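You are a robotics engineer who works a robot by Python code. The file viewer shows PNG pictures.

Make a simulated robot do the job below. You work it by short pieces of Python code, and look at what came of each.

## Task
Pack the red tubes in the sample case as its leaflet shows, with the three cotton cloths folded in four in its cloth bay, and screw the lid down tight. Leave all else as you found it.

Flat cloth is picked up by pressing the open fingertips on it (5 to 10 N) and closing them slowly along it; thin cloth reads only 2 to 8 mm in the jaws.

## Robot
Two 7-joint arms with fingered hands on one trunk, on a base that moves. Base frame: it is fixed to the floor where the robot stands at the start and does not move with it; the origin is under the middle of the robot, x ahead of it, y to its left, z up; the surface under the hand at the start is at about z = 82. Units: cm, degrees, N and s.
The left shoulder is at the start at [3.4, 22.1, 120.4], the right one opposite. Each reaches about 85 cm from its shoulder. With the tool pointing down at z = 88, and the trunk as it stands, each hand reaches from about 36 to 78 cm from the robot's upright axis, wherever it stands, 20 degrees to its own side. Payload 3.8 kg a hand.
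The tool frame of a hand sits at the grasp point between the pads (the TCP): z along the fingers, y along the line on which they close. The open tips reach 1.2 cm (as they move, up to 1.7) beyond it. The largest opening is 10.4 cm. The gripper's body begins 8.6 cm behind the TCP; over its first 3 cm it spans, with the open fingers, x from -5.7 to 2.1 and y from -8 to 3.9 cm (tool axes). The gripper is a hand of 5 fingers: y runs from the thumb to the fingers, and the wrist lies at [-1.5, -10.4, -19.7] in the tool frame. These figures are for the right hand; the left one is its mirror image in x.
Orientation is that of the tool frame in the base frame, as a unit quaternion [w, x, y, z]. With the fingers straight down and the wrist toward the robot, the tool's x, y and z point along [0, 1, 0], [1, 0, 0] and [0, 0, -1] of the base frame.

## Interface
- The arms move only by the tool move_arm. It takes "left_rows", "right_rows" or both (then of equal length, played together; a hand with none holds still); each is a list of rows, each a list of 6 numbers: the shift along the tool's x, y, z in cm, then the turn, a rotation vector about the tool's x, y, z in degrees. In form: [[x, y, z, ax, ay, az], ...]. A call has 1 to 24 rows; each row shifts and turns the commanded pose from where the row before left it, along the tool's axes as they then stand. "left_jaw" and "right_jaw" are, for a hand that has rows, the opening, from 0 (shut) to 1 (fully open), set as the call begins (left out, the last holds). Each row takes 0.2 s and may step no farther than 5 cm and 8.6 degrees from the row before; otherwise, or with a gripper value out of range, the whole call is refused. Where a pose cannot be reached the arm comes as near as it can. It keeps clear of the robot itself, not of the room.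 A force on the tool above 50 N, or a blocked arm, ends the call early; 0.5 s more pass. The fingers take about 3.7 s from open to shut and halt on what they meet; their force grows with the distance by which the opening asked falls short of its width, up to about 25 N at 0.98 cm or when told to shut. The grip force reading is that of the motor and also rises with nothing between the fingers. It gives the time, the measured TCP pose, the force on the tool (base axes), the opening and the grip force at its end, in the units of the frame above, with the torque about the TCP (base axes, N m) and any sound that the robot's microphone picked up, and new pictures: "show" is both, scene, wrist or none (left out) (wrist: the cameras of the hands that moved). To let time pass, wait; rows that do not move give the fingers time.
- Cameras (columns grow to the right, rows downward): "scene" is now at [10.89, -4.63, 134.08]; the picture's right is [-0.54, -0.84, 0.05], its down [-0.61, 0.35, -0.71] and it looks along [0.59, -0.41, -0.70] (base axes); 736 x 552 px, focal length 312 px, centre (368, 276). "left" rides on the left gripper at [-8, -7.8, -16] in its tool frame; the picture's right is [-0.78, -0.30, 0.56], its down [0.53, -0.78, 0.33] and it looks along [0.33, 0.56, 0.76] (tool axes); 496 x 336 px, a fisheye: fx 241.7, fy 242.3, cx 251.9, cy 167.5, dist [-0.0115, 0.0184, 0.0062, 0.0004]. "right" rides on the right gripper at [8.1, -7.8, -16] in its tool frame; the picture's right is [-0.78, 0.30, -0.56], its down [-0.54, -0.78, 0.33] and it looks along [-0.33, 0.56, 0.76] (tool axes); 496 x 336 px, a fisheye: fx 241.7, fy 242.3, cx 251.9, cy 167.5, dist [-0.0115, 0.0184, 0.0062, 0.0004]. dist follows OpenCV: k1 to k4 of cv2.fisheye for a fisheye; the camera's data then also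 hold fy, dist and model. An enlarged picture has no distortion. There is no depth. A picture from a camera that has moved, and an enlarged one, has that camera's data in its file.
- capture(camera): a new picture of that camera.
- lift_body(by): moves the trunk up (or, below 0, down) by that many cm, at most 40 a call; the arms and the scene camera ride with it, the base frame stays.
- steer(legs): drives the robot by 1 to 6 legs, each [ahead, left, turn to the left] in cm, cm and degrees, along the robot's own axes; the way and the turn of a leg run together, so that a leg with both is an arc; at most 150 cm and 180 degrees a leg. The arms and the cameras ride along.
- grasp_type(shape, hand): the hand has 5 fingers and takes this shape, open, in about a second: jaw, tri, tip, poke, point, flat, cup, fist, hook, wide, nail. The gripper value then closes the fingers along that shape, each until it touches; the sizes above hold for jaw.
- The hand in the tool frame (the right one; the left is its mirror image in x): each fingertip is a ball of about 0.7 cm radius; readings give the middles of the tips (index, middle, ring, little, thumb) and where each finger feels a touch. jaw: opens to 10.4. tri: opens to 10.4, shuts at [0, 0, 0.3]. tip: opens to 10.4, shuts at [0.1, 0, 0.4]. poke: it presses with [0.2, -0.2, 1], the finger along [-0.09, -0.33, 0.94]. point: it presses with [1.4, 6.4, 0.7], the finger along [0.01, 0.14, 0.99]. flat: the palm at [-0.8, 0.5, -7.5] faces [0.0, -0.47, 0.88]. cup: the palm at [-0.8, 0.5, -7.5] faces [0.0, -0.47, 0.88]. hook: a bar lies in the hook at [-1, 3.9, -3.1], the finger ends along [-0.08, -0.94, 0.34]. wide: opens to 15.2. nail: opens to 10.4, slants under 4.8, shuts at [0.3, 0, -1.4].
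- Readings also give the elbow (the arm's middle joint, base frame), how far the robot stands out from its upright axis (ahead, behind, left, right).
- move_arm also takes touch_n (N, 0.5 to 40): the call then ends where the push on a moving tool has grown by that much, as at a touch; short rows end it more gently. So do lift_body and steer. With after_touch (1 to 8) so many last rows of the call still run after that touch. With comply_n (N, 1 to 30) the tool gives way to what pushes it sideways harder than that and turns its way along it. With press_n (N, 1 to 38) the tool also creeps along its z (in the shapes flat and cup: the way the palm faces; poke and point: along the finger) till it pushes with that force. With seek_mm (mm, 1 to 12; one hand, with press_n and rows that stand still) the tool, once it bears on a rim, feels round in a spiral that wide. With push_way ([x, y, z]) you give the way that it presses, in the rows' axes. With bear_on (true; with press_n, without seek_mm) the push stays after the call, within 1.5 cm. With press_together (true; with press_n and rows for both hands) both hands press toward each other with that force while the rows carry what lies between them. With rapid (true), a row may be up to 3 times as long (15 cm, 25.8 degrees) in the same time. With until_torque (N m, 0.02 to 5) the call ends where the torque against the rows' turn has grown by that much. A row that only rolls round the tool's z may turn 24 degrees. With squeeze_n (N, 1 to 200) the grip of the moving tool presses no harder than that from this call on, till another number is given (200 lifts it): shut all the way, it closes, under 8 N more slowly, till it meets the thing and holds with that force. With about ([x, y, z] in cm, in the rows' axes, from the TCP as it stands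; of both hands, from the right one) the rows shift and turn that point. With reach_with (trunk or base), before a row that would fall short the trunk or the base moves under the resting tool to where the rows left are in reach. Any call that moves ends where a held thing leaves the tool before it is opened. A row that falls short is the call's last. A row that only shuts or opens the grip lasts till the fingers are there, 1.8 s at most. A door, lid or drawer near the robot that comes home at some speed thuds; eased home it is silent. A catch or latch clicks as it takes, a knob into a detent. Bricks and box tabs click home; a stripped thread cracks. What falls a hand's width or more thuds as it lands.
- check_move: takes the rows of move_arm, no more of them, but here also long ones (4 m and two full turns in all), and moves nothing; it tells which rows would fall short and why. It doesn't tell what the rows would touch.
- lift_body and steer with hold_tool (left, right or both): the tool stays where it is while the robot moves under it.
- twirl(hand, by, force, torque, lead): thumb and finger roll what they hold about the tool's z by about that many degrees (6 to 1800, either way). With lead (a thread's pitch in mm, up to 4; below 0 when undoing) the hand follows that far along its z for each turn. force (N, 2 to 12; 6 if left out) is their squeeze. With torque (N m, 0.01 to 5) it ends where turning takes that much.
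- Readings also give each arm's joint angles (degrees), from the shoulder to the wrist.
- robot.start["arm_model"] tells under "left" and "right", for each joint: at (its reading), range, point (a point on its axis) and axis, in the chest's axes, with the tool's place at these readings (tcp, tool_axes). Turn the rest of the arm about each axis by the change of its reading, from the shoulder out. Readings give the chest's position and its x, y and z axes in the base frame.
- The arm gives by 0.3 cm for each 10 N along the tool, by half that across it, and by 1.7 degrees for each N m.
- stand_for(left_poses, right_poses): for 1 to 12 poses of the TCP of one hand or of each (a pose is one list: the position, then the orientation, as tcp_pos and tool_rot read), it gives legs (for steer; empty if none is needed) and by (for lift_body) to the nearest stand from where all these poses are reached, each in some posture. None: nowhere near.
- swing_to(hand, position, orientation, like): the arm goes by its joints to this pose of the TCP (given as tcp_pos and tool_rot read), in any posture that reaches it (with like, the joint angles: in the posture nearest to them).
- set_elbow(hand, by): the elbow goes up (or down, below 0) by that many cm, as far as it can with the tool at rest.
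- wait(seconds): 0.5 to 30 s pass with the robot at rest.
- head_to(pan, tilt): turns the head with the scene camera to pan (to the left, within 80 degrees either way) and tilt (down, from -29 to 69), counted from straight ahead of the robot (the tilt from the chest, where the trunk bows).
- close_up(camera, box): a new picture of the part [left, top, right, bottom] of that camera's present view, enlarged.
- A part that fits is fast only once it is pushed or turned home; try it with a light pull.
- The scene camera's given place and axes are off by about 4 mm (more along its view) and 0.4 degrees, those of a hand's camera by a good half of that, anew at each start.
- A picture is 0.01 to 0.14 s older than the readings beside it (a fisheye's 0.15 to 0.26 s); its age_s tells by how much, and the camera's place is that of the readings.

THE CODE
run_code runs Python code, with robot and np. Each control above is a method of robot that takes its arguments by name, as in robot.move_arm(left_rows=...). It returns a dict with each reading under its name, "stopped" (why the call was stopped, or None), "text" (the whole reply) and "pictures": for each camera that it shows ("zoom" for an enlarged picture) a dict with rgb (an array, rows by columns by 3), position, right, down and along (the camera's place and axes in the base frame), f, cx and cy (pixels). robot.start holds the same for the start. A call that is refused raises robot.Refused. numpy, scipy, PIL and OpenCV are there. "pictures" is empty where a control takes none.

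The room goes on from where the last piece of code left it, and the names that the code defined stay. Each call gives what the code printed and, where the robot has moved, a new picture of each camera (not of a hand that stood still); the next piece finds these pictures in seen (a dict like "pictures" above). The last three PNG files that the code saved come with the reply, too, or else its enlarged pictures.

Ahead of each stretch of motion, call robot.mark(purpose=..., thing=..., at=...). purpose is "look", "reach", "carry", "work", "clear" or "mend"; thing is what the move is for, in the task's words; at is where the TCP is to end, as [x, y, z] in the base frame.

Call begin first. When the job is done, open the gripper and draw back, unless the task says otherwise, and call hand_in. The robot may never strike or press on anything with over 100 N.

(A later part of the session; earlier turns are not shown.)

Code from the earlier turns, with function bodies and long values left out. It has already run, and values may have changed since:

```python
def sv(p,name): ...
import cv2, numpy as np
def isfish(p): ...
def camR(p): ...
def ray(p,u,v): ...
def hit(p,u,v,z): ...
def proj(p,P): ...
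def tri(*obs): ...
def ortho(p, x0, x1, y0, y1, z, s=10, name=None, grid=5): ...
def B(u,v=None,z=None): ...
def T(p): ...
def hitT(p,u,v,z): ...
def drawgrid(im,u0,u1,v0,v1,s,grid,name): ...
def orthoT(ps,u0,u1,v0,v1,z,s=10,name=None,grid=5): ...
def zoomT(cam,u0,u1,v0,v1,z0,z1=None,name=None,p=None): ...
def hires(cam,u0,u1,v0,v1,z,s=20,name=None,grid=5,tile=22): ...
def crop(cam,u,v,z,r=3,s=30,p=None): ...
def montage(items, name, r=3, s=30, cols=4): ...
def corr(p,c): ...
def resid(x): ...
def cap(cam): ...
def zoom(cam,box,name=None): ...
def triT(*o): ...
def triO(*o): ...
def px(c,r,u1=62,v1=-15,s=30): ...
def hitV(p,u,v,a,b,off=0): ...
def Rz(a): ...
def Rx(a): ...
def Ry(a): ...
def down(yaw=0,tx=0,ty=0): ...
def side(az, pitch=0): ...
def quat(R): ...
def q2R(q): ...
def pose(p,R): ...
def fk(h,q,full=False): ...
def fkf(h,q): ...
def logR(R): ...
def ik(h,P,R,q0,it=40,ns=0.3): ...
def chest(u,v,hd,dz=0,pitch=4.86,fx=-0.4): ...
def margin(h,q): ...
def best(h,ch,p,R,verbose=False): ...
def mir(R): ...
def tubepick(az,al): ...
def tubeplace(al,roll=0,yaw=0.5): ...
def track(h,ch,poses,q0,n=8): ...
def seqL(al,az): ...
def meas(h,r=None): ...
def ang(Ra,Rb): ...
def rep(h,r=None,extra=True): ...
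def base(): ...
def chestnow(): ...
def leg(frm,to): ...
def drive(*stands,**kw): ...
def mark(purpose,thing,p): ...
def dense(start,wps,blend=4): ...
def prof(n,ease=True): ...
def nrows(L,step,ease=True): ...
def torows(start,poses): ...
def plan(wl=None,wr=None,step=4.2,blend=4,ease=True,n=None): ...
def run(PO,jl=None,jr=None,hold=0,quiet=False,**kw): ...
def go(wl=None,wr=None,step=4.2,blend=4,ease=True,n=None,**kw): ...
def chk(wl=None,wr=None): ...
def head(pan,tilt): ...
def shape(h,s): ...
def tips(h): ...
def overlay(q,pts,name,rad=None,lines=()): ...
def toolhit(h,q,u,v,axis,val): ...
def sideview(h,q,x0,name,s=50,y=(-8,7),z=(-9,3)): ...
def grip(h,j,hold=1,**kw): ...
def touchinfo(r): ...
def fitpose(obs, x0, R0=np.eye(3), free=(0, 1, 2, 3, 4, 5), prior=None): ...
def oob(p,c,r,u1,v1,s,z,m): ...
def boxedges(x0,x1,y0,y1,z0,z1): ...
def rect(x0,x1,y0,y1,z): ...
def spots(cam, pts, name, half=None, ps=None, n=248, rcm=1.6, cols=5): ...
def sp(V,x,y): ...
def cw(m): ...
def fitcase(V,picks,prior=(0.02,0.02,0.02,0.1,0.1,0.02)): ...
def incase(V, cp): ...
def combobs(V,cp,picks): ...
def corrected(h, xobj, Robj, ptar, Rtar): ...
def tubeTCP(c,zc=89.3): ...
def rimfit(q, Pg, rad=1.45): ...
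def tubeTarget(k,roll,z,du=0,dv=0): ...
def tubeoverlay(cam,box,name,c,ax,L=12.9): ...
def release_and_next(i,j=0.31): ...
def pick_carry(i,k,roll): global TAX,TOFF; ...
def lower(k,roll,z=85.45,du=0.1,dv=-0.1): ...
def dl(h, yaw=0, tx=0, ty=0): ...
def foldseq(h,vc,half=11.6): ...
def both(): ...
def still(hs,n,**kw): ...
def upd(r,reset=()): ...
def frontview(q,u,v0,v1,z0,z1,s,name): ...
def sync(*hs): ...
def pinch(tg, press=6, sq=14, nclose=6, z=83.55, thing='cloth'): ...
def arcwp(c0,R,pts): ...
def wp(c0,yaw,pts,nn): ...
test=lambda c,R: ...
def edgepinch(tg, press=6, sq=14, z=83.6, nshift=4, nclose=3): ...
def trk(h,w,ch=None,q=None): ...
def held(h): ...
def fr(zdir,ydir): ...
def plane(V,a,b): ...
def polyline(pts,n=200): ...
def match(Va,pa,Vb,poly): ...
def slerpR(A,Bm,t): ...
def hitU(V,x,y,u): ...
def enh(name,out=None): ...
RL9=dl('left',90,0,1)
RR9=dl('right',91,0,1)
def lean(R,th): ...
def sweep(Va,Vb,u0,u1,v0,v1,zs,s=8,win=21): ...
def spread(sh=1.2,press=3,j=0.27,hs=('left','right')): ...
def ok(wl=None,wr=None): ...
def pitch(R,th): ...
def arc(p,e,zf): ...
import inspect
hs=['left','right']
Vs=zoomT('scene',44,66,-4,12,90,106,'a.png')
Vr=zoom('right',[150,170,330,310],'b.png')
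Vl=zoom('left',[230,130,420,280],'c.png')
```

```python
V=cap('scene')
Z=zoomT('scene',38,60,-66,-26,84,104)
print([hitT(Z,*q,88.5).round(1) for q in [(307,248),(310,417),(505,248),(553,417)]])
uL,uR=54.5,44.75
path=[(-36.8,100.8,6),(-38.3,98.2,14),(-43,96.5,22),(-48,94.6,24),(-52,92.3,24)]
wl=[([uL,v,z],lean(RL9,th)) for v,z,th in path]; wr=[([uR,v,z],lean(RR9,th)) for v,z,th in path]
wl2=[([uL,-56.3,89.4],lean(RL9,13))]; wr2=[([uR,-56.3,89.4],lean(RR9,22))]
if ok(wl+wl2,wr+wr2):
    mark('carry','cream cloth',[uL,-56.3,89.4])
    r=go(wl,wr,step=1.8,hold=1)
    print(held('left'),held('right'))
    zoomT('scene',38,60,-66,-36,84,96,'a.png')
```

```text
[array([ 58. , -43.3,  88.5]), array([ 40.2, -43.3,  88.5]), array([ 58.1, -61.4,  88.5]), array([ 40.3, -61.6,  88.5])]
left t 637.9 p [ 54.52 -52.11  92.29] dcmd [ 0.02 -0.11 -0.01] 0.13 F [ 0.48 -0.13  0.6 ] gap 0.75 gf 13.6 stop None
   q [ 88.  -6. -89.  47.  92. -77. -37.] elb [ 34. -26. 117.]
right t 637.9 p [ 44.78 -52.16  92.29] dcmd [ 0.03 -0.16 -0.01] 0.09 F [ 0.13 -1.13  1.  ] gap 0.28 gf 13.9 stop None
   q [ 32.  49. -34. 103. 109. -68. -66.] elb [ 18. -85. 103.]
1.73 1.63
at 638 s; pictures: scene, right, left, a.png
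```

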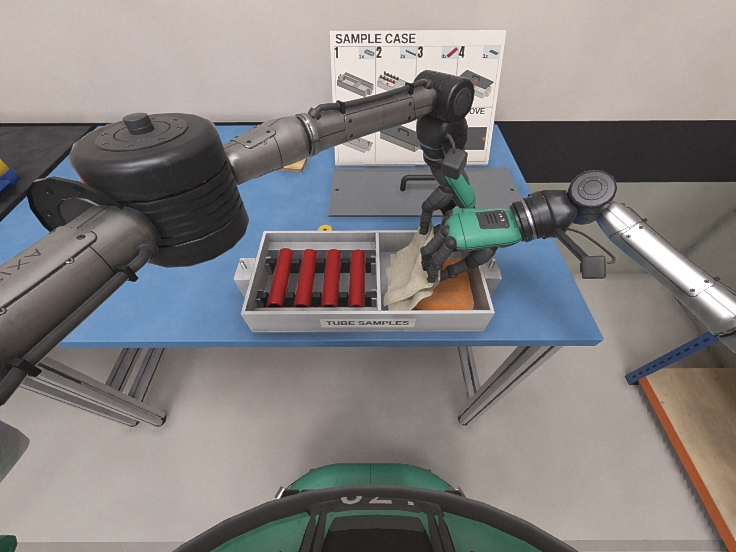

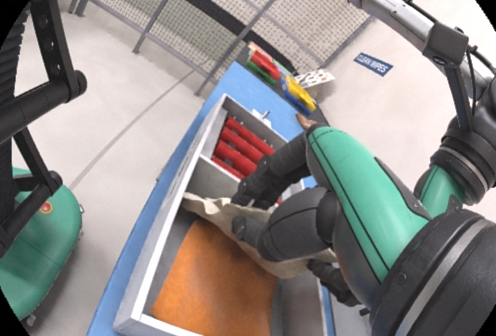

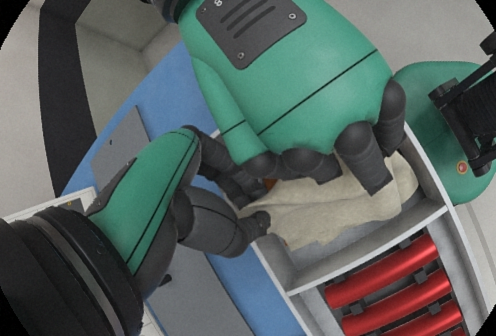

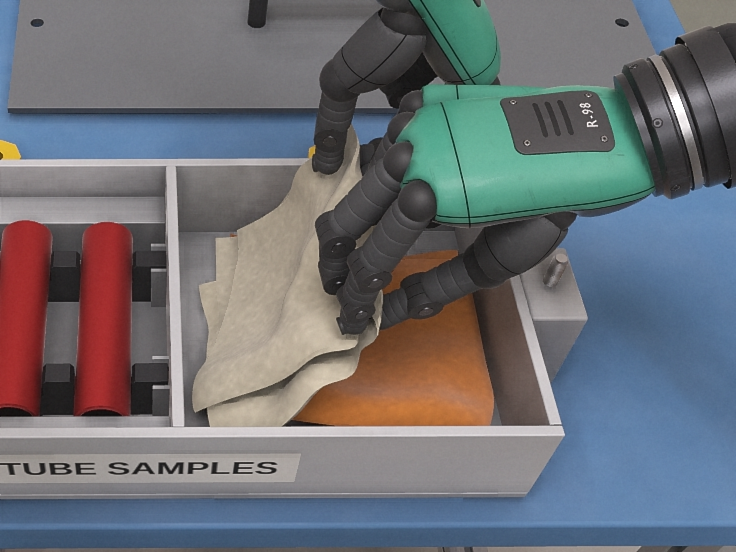

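```python
wl2=[([uL+0.4,-54.5,90.6],lean(RL9,18)),([uL+0.5,-56.2,88.7],lean(RL9,12))]; wr2=[([uR+0.4,-54.5,90.6],lean(RR9,23)),([uR+0.5,-56.2,88.9],lean(RR9,20))]
if ok(wl2,wr2):
    r=go(wl2,wr2,step=1.2,hold=1,touch_n=6)
    print(held('left'),held('right'))
    zoomT('scene',38,60,-66,-40,84,94,'a.png'); zoomT('left',40,58,-60,-43,84,90,'b.png'); zoomT('right',40,58,-62,-43,84,90,'c.png')
```

```text
left t 641.0 p [ 55.02 -56.32  88.62] dcmd [ 0.02 -0.12 -0.08] 0.05 F [0.41 0.06 0.1 ] gap 0.75 gf 13.9 stop None
   q [ 82.  -9. -86.  41.  96. -66. -44.] elb [ 34. -27. 114.]
right t 641.0 p [ 45.27 -56.31  88.93] dcmd [ 0.02 -0.11  0.03] 0.13 F [ 0.22 -1.1   1.  ] gap 0.28 gf 13.9 stop None
   q [ 30.  51. -33.  98. 109. -71. -72.] elb [ 17. -86. 104.]
1.64 1.63
at 641 s; pictures: scene, right, left, a.png, b.png, c.png
```

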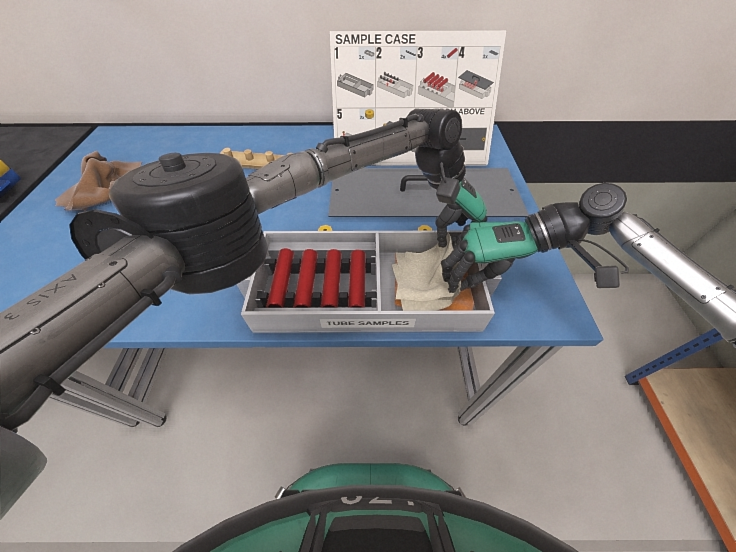

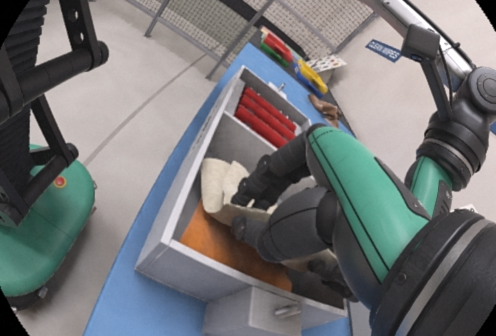

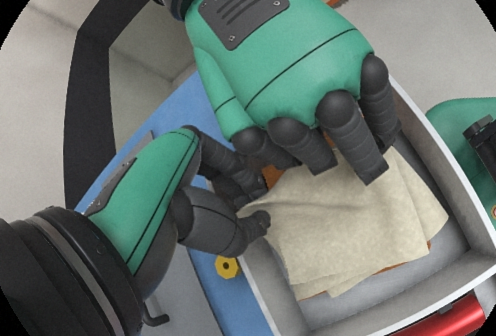

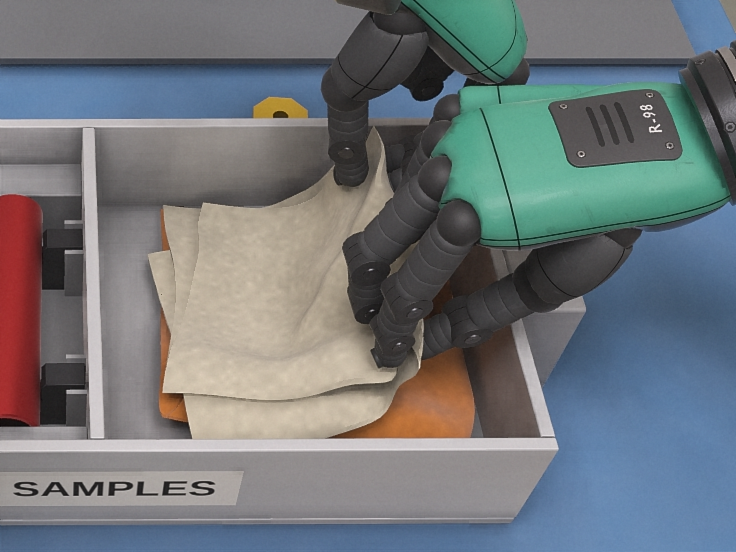

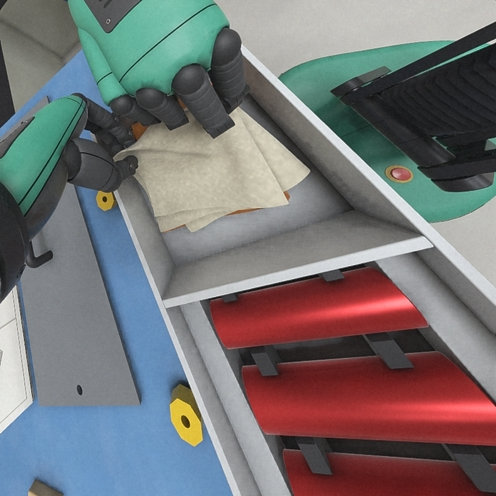

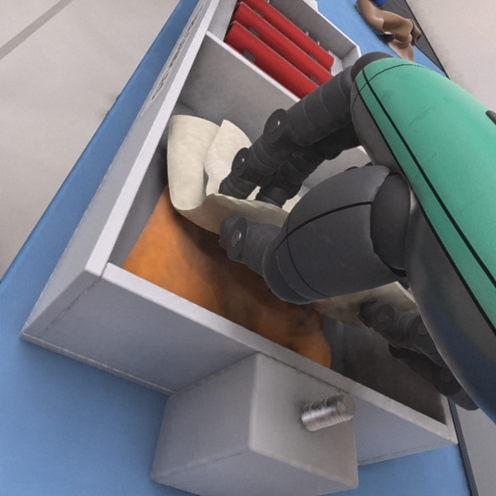

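```python
mark('clear','cream cloth',[54,-55,100])
r=still(hs,3,jl=0.18,jr=0.18,quiet=True)
wl=[([55.0,-57.0,90.6],lean(RL9,12)),([55.0,-58.0,93],lean(RL9,12)),([54.5,-55,100],lean(RL9,8))]
wr=[([45.25,-57.0,90.8],lean(RR9,20)),([45.25,-58.0,93.2],lean(RR9,18)),([43,-60,100],lean(RR9,8))]
if ok(wl,wr):
    r=go(wl,wr,step=1.6,blend=2,hold=1)
    zoomT('scene',38,60,-66,-40,83,90,'a.png'); zoomT('left',40,58,-61,-43,83,88,'b.png'); zoomT('right',40,58,-62,-43,83,88,'c.png')
```

```text
left t 644.9 p [ 54.54 -55.14 100.  ] dcmd [ 0.04 -0.14  0.  ] 0.1 F [ 0.95 -0.48  0.  ] gap 1.98 gf 0.0 stop None
   q [ 92.   0. -83.  56. 101. -71. -37.] elb [ 35. -22. 119.]
right t 644.9 p [ 43.02 -60.13 100.04] dcmd [ 0.02 -0.13  0.04] 0.26 F [-0.41 -0.59  0.6 ] gap 1.95 gf 0.1 stop None
   q [ 41.  62. -30. 112. 109. -80. -53.] elb [ 17. -89. 110.]
at 645 s; pictures: scene, right, left, a.png, b.png, c.png
```

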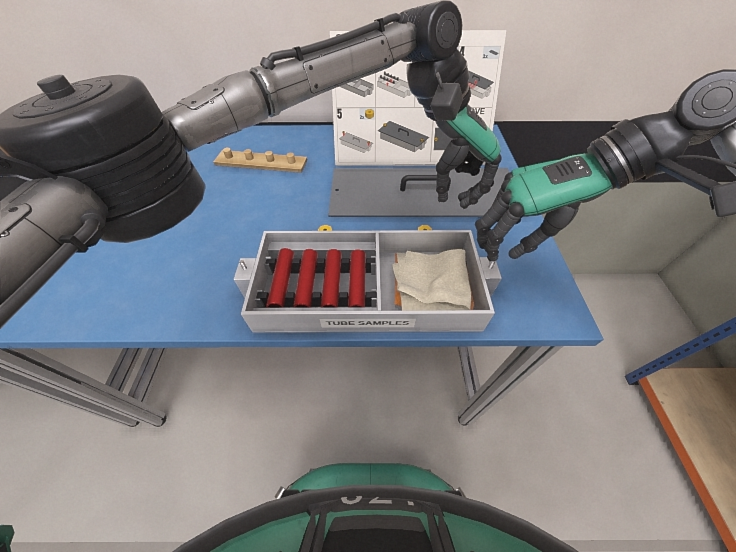

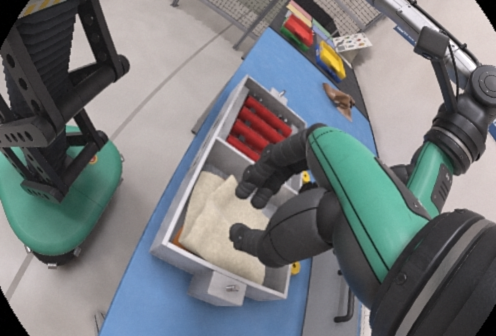

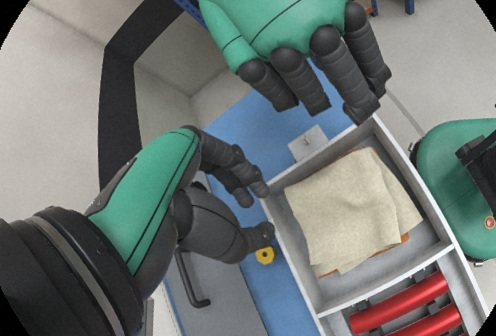

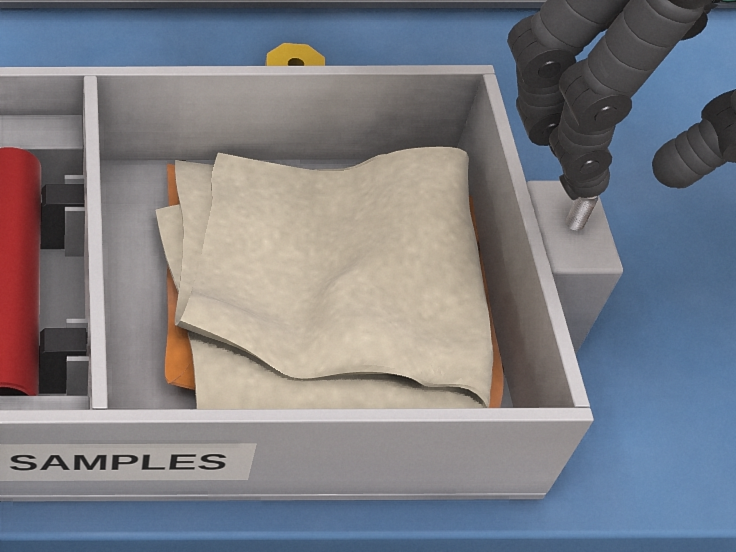

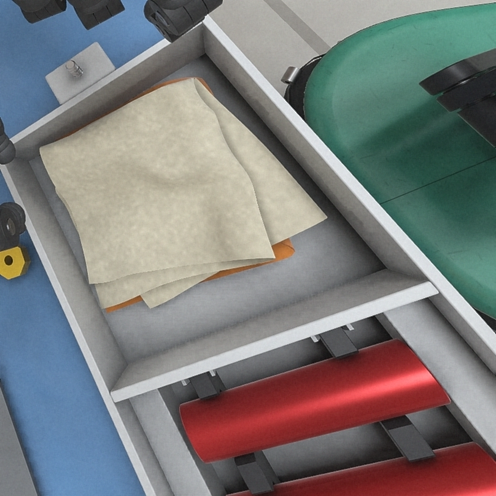

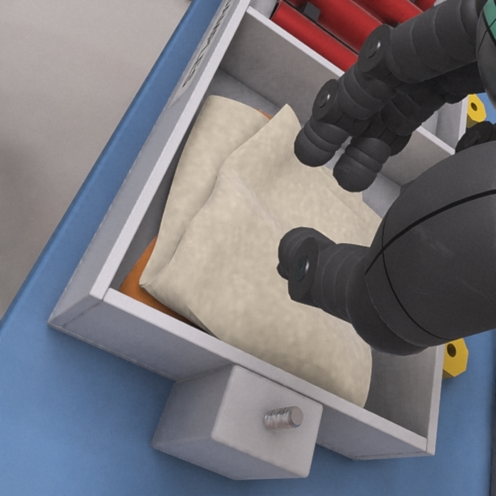

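```python
Vs=zoomT('scene',38,60,-66,-40,83,90); Vl=zoomT('left',40,58,-61,-43,83,88); Vr=zoomT('right',40,58,-62,-43,83,88)
for a,b in [((218,153),(88,285)),((176,161),(104,307)),((157,209),(150,308)),((176,323),(274,259)),((467,152),(40,148)),((491,395),(195,77))]:
    P,r_=triT((Vs,*a),(Vl,*b)); print(P.round(1),r_.round(2))
print(triT((Vl,327,217),(Vr,207,97)))
print(triT((Vs,290,378),(Vr,218,172)))
hires('scene',66,100,14,44,82.3,25,'a.png',grid=2)
zoomT('scene',68,98,18,42,82,90,'b.png')
```

```text
[ 57.5 -49.3  83.8] [0.17 0.17]
[ 57.2 -47.4  83.5] [0.09 0.09]
[ 53.9 -46.3  83.9] [0.14 0.14]
[ 45.1 -46.5  87.2] [0.09 0.09]
[ 55.3 -60.5  86.3] [0.13 0.13]
[ 42.3 -59.   86.3] [0.17 0.17]
(array([ 41.13, -47.28,  84.45]), array([0.16, 0.16]))
(array([ 43.9 , -51.57,  84.64]), array([0.12, 0.12]))
at 645 s; pictures: a.png, b.png
```

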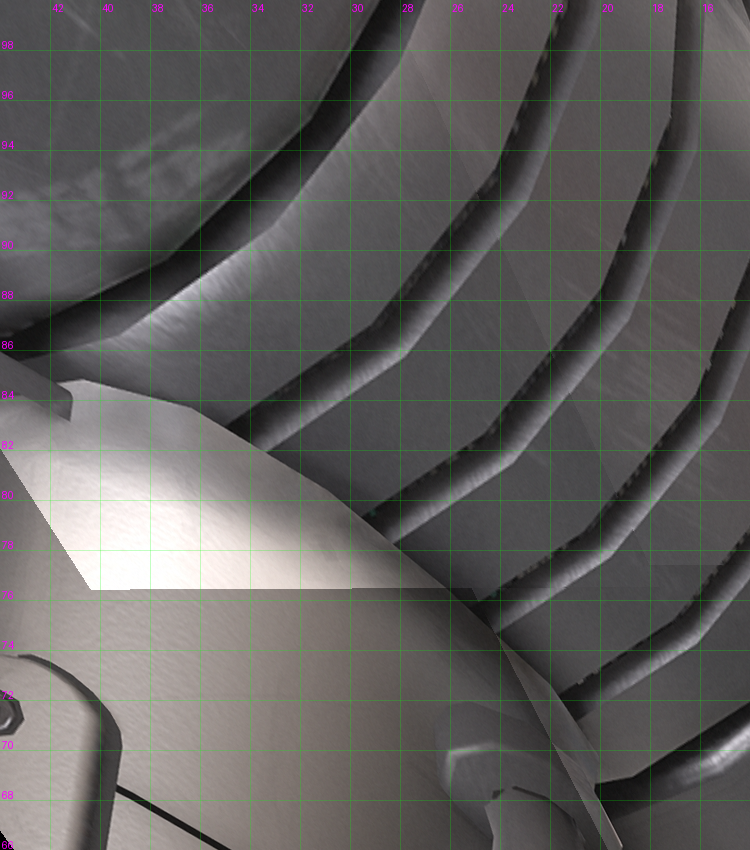

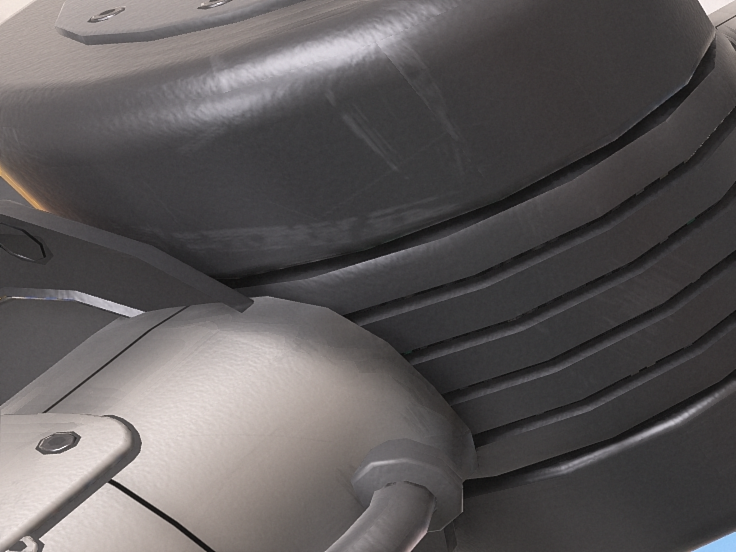

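```python
Vs=zoomT('scene',41,52,-55,-44,84,88,'a.png'); Vl=zoomT('left',40,53,-55,-44,84,88,'b.png'); Vr=zoomT('right',40,52,-54,-45,84,88,'c.png')
```

```text
at 645 s; pictures: a.png, b.png, c.png
```

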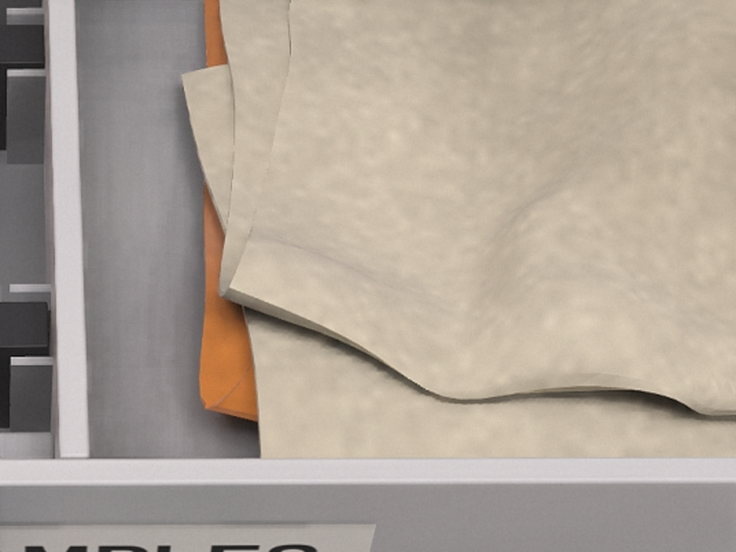

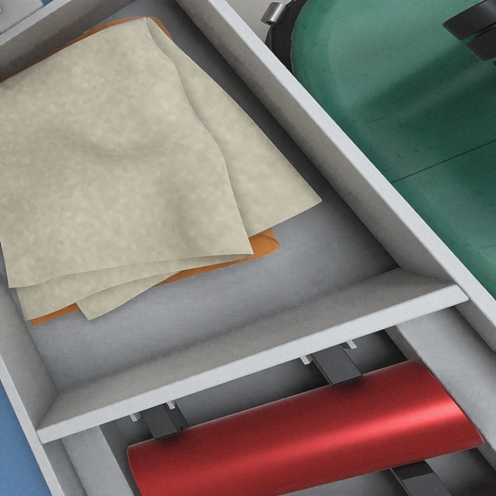

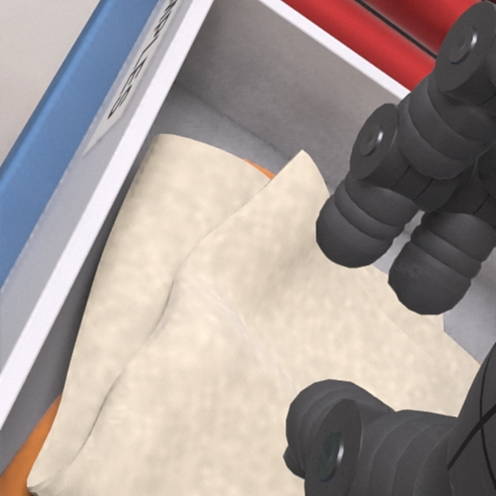

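```python
print(triT((Vs,228,290),(Vl,252,253),(Vr,303,150)))
print(triT((Vs,445,398),(Vr,180,272)), triT((Vs,445,398),(Vl,215,140)))
print(triT((Vl,322,201),(Vr,160,133)))
Lp=[(322,201),(290,215),(250,233)]
for q in [(245,310),(252,350),(257,400),(260,455)]: print('L edge',match(Vs,q,Vl,Lp+[(160,275)]))
for q in [(243,262),(255,205),(275,130),(289,50)]: print('U top edge',match(Vs,q,Vl,[(252,253),(200,253),(130,263),(70,280),(10,288)]))
for q in [(280,303),(340,332),(390,362)]: print('U crest',match(Vs,q,Vr,[(303,150),(270,185),(230,220),(200,243),(180,272)]))
```

```text
(array([ 45.15, -46.66,  87.29]), array([0.12, 0.15, 0.14]))
(array([ 43.81, -51.57,  84.99]), array([0.02, 0.02])) (array([ 43.33, -51.5 ,  85.76]), array([0.09, 0.09]))
(array([ 41.2 , -47.25,  84.79]), array([0.15, 0.15]))
L edge (array([ 45.2, -47.2,  86.4]), np.float64(0.0))
L edge (array([ 44. , -47.3,  86.7]), np.float64(0.0))
L edge (array([ 42.7, -47.3,  86.6]), np.float64(0.0))
L edge (array([ 41.5, -47.3,  86.5]), np.float64(0.0))
U top edge (array([ 47. , -47.2,  85.7]), np.float64(0.06))
U top edge (array([ 46.9, -47.4,  87.8]), np.float64(0.02))
U top edge (array([ 46.9, -47.6,  90.5]), np.float64(0.02))
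U top edge (array([ 50.2, -48.2,  89.2]), np.float64(0.0))
U crest (array([ 44.9, -47.9,  87. ]), np.float64(0.0))
U crest (array([ 44.5, -49.2,  86.6]), np.float64(0.01))
U crest (array([ 44. , -50.3,  86.1]), np.float64(0.0))
at 645 s; pictures: none, as the robot has not moved
```

```python
RC=dl('left',25,-6,0)
wl=[([50,-50,97],dl('left',55,-3)),([45.5,-47.9,93],RC),([45.5,-47.9,89.6],RC)]
wr=[([44,-66,102],dl('right',45))]
if ok(wl,wr):
    mark('mend','cream cloth',[45.5,-47.9,86.7])
    r=go(wl,wr,step=2.5,hold=1,jl=0.25,jr=0.3)
    print(tips('left').round(2))
    Vl=zoomT('left',40,52,-53,-43,85,90,'a.png'); Vs=zoomT('scene',40,52,-53,-43,85,90,'b.png'); Vr=zoomT('right',40,52,-53,-43,85,90,'c.png')
```

```text
Traceback (most recent call last):
  File "code218", line 4, in <module>
    if ok(wl,wr):
       ~~^^^^^^^
  File "code161", line 7, in ok
    t=robot.check_move(**a)['text'].split('\n'); good=t[0].startswith('every row')
      ~~~~~~~~~~~~~~~~^^^^^
Refused: give rows for one hand, or as many for the one as for the other
at 645 s; pictures: none, as the robot has not moved
```

```python
_ok=ok
def ok(wl=None,wr=None):
    if wl and wr and len(wl)!=len(wr):
        n=max(len(wl),len(wr)); wl=list(wl)+[wl[-1]]*(n-len(wl)); wr=list(wr)+[wr[-1]]*(n-len(wr))
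    return _ok(wl,wr)
if ok(wl,wr):
    mark('mend','cream cloth',[45.5,-47.9,86.7])
    r=go(wl,wr,step=2.5,hold=1,jl=0.25,jr=0.3)
    print(tips('left').round(2))
    Vl=zoomT('left',40,52,-53,-43,85,90,'a.png'); Vs=zoomT('scene',40,52,-53,-43,85,90,'b.png'); Vr=zoomT('right',40,52,-53,-43,85,90,'c.png')
```

```text
left t 649.4 p [ 45.47 -48.03  89.6 ] dcmd [-0.03 -0.13  0.  ] 0.32 F [ 0.52 -0.22  0.2 ] gap 2.65 gf 0.0 stop None
   q [ 80.  27. -98. 116.  30. -68.  76.] elb [ 32.  -9. 113.]
right t 649.4 p [ 44.   -66.09 102.01] dcmd [-0.   -0.09  0.01] 0.42 F [-0.37 -0.15  0.3 ] gap 3.05 gf 0.1 stop None
   q [ 33.  85. -24. 127.  93. -59.  -7.] elb [ 11. -93. 118.]
[[ 46.96 -49.71  89.4 ]
 [ 47.68 -48.03  89.37]
 [ 45.41 -45.31  94.93]
 [ 45.64 -44.18  95.75]
 [ 43.65 -47.14  89.06]]
at 649 s; pictures: scene, right, left, a.png, b.png, c.png
```

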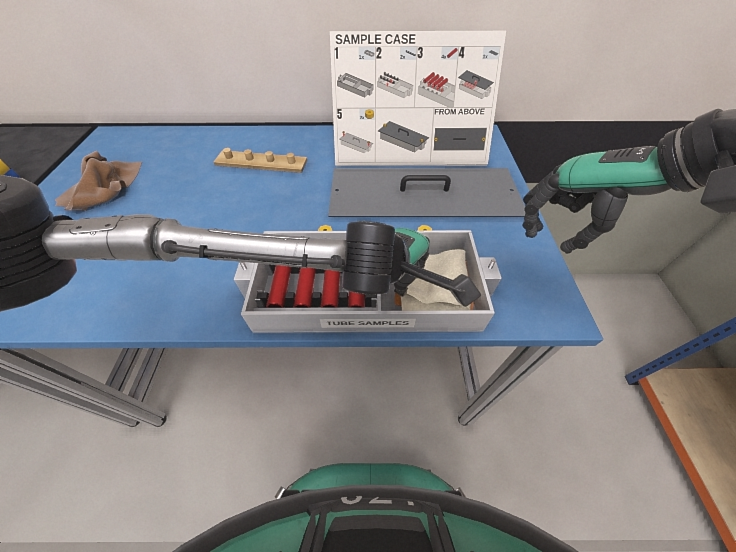

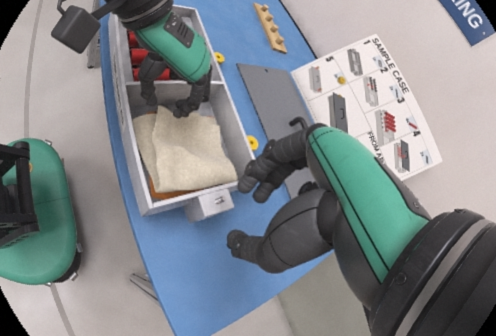

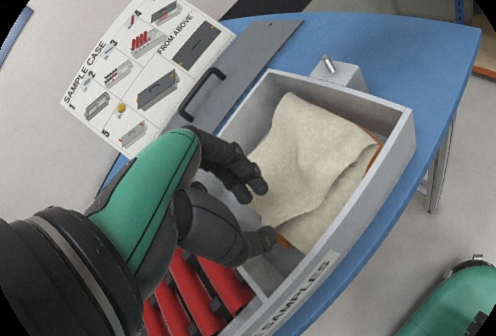

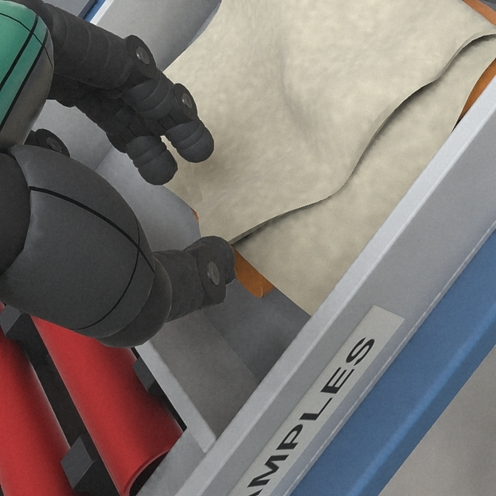

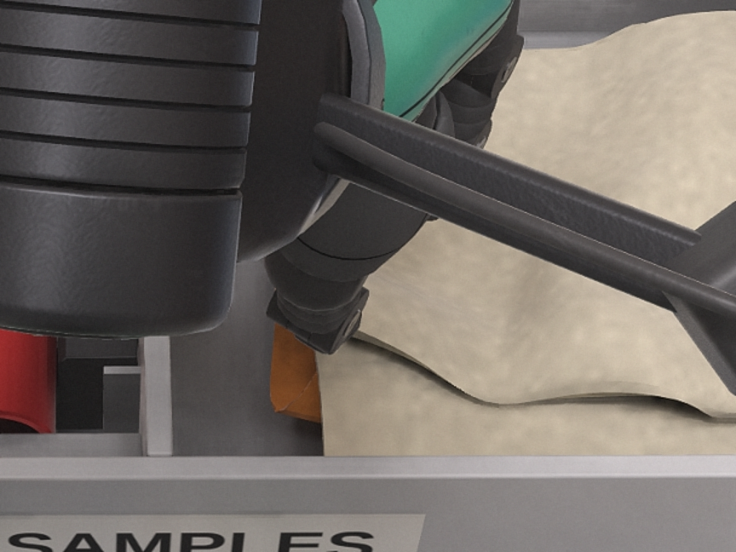

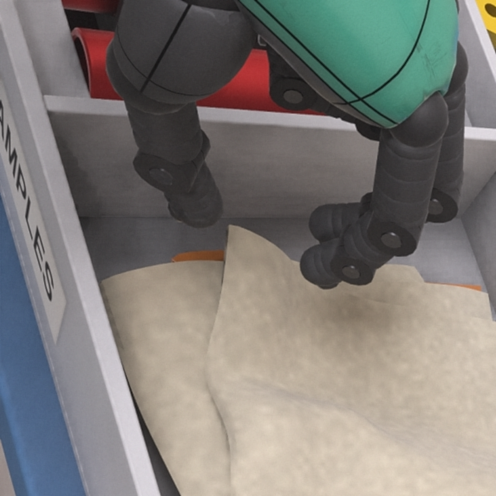

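```python
for q in [(103,282),(140,268),(180,262),(215,262)]: print(match(Vr,q,Vl,[(228,243),(255,268),(285,295),(312,320)]))
print(triT((Vr,229,226),(Vl,230,242)))
print(triT((Vr,197,205),(Vl,215,258)), tips('left')[4])
```

```text
(array([ 41.6, -47.1,  84.4]), np.float64(0.13))
(array([ 42.5, -47.2,  85.3]), np.float64(0.0))
(array([ 43.8, -47.2,  85.6]), np.float64(0.0))
(array([ 45. , -47.1,  85.4]), np.float64(0.0))
(array([ 44.54, -47.51,  87.99]), array([0.37, 0.37]))
(array([ 43.6 , -47.17,  89.05]), array([0.06, 0.06])) [ 43.65 -47.14  89.06]
at 649 s; pictures: none, as the robot has not moved
```

```python
p0=np.array([45.5,-47.8,86.75]); y=np.array([0.906,-0.423,0])
r=go([(p0,RC)],step=1.2,quiet=True,touch_n=4)
PO={'left':[(p0+y*0.8*min(1,(k+1)/4),RC) for k in range(7)]}
r=run(PO,jl=0,squeeze_n=10)
print(held('left'))
Vl=zoomT('left',40,52,-53,-43,85,90,'a.png'); Vr=zoomT('right',40,58,-56,-43,84,90,'c.png')
```

```text
left t 653.0 p [ 46.28 -48.23  86.75] dcmd [ 0.06 -0.09  0.  ] 0.28 F [ 0.89 -0.07  0.2 ] gap 0.0 gf 10.2 stop None
   q [ 77.  26. -99. 112.  27. -65.  76.] elb [ 32. -10. 112.]
1.29
at 653 s; pictures: scene, left, a.png, c.png
```

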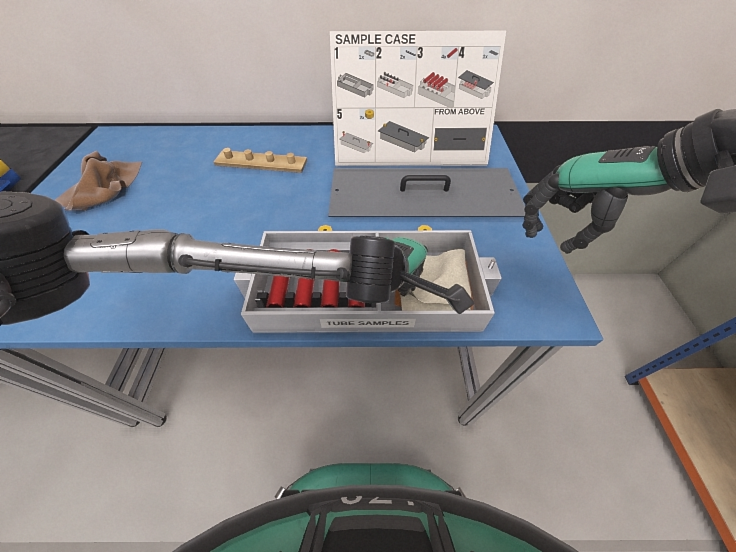

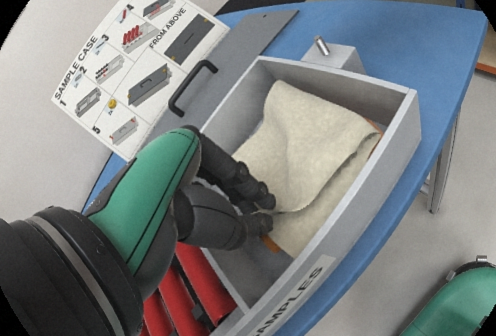

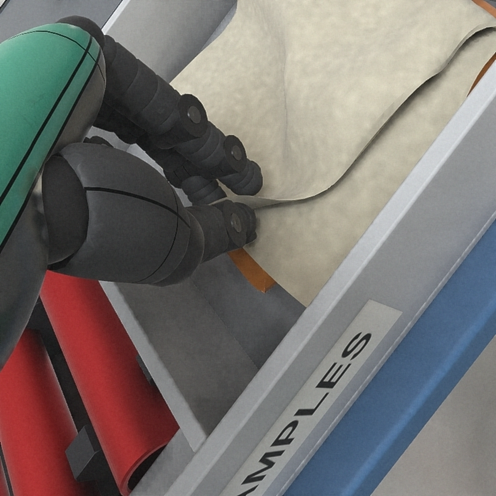

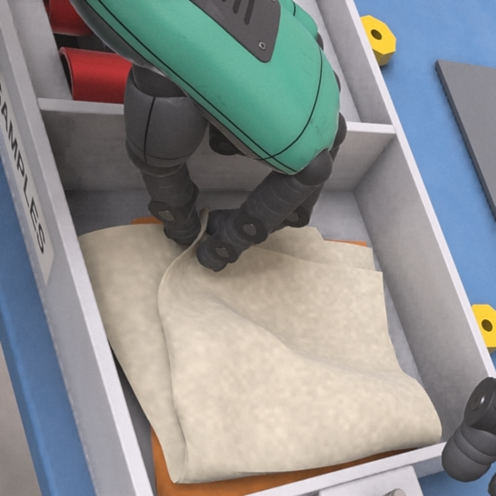

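```python
wl=[([45.6,-48.0,88.2],RC),([42.7,-48.0,88.6],dl('left',18,-4))]
mark('work','cream cloth',[42.7,-48,88.6])
r=go(wl,step=0.8,blend=1,hold=1,touch_n=4); print(held('left'))
Vl=zoomT('left',40,58,-61,-43,85,90,'a.png'); Vr=zoomT('right',40,58,-60,-43,83,90,'c.png')
```

```text
left t 655.3 p [ 42.76 -48.11  88.58] dcmd [ 0.06 -0.11 -0.02] 0.1 F [ 0.71 -0.15  0.3 ] gap 0.0 gf 9.8 stop None
   q [ 78.  24. -98. 118.  28. -78.  84.] elb [ 32. -10. 112.]
1.28
at 656 s; pictures: scene, left, a.png, c.png
```

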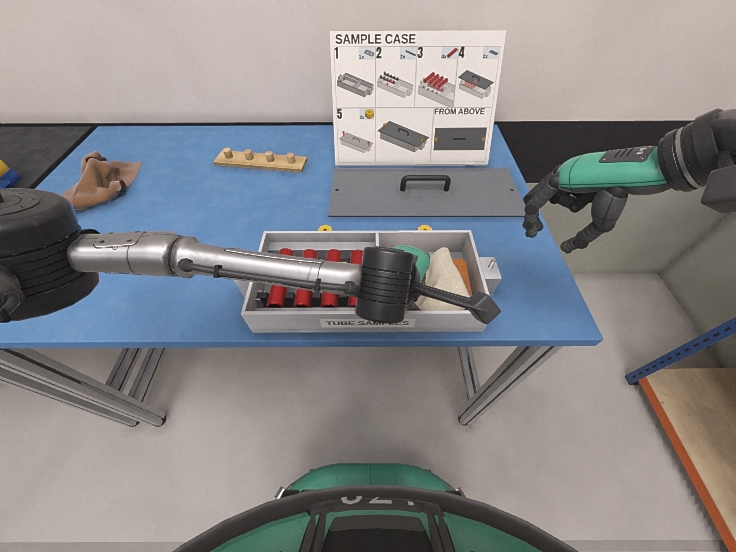

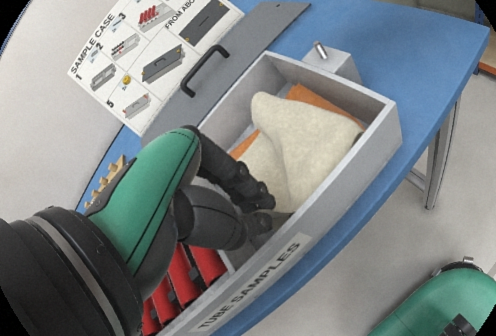

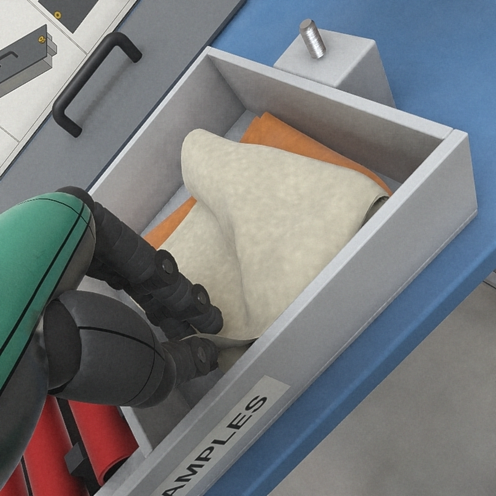

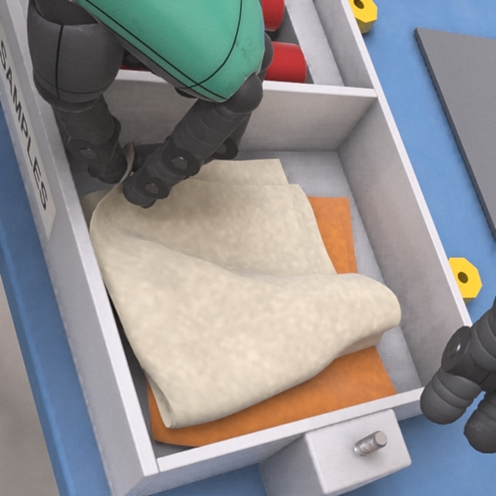

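```python
Vs=zoomT('scene',40,58,-62,-43,83,90,'b.png')
for q in [(281,159),(300,184),(288,184),(335,272),(348,198),(83,205)]: print(q,hitT(Vr,*q,83.7).round(1))
print(match(Vr,(400,310),Vl,[(183,165),(183,140),(195,129),(215,135)]))
print(match(Vr,(170,428),Vl,[(385,190),(388,197),(370,220)]))
```

```text
(281, 159) [ 53.1 -44.6  83.7]
(300, 184) [ 53.8 -46.3  83.7]
(288, 184) [ 53.  -46.3  83.7]
(335, 272) [ 54.1 -52.3  83.7]
(348, 198) [ 56.8 -47.4  83.7]
(83, 205) [ 41.6 -47.3  83.7]
(array([ 55.1, -56.4,  87.2]), np.float64(0.0))
(array([ 42.3, -59.5,  84.9]), np.float64(0.0))
at 656 s; pictures: b.png
```

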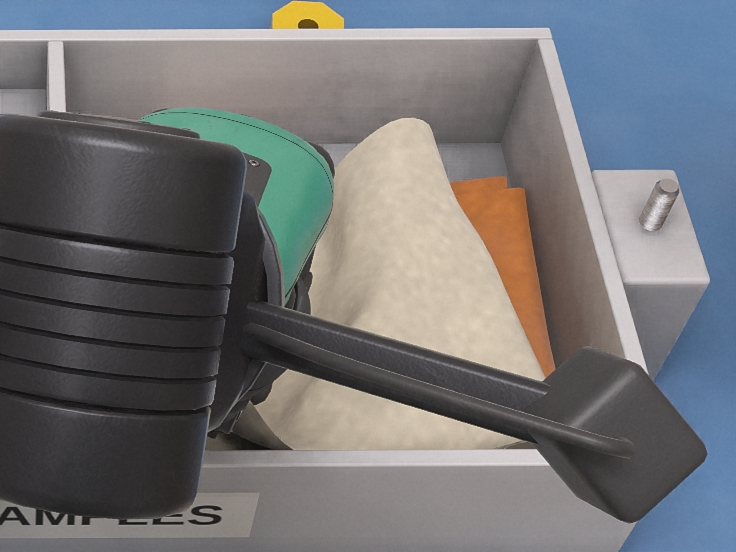

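```python
RC2=dl('left',20,-2)
r=go([([43.6,-48.3,87.5],RC2)],step=0.8,touch_n=4,quiet=True)
mark('clear','cream cloth',[50,-50,95])
r=still(['left'],2,jl=0.13,quiet=True)
wl=[([43.4,-48.2,90.3],RC2),([46,-48.5,93.5],dl('left',35)),([51,-49,95],dl('left',60))]
if ok(wl):
    r=go(wl,step=1.8,blend=2,hold=1)
    Vl=zoomT('left',40,58,-61,-43,83,88,'a.png'); Vs=zoomT('scene',40,58,-62,-43,83,90,'b.png'); Vr=zoomT('right',40,58,-60,-43,83,90,'c.png')
```

```text
left t 661.8 p [ 51.06 -49.17  95.  ] dcmd [ 0.06 -0.17  0.  ] 0.05 F [ 0.71 -0.15  0.3 ] gap 1.62 gf 0.1 stop None
   q [ 88.  26. -90.  96.  75. -51.  13.] elb [ 33. -10. 117.]
at 662 s; pictures: scene, left, a.png, b.png, c.png
```

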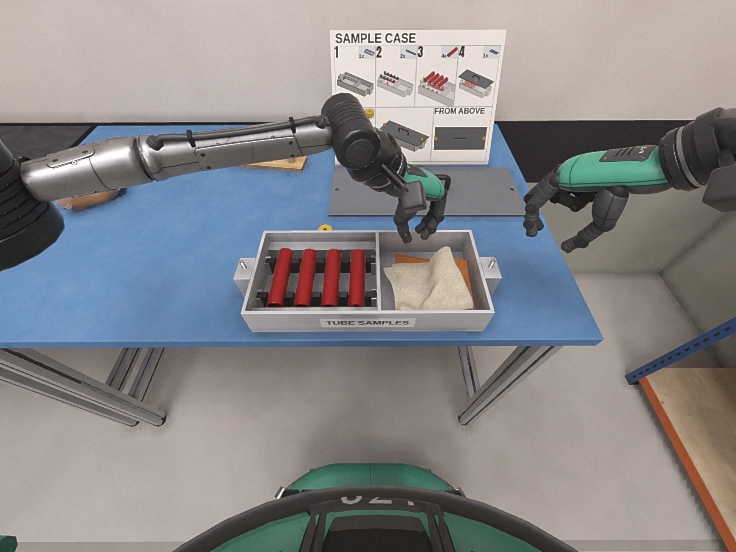

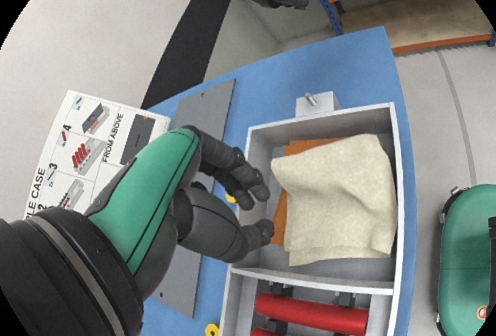

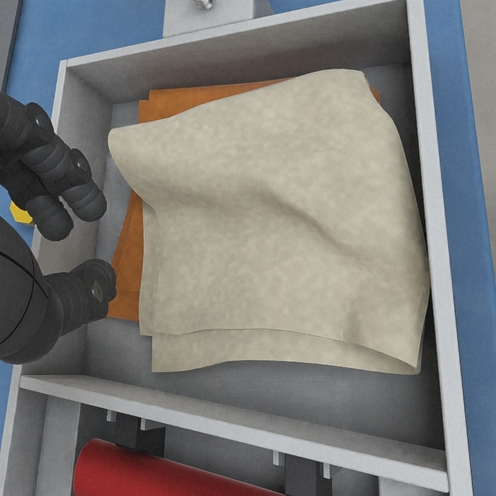

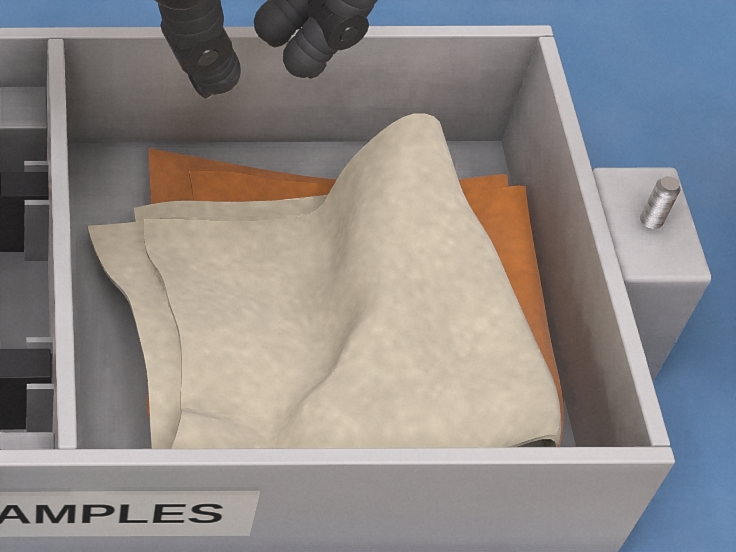

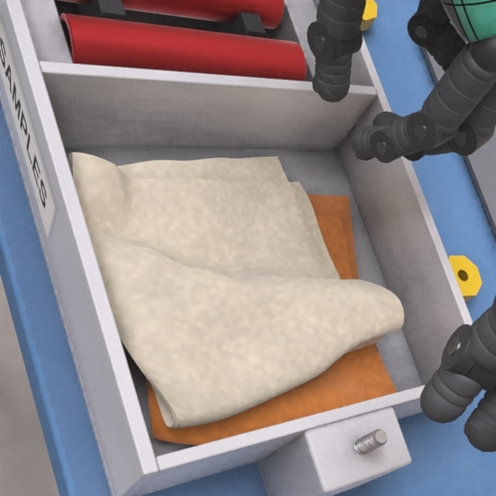

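```python
R8=dl('left',80)
wl=[([52.8,-49.8,89],dl('left',75)),([53,-51.8,86.7],R8),([53,-56.3,86.2],R8)]
if ok(wl):
    mark('work','cream cloth',[53,-56.3,86.2])
    r=go(wl,step=1.2,blend=1.5,touch_n=5)
    mark('clear','cream cloth',[52,-50,98])
    r=go([([53,-57.0,89],R8),([52.5,-55,94],R8),([50,-45,100],dl('left',60))],step=2.5,blend=2,hold=1)
    Vl=zoomT('left',40,58,-61,-43,83,88,'a.png'); Vs=zoomT('scene',40,58,-62,-43,83,90,'b.png'); Vr=zoomT('right',40,58,-60,-43,83,90,'c.png')
```

```text
left t 667.8 p [ 53.01 -56.48  86.22] dcmd [ 0.01 -0.18  0.02] 0.29 F [ 0.98 -0.04  0.1 ] gap 1.62 gf 0.1 stop None
   q [ 78.   6. -90.  65.  92. -48. -28.] elb [ 34. -20. 112.]
left t 670.7 p [ 50.03 -45.16 100.03] dcmd [ 0.03 -0.16  0.03] 0.26 F [ 0.97 -0.26 -0.1 ] gap 1.62 gf 0.1 stop None
   q [ 93.  34. -88. 104.  82. -54.  11.] elb [ 32.  -6. 119.]
at 671 s; pictures: scene, left, a.png, b.png, c.png
```

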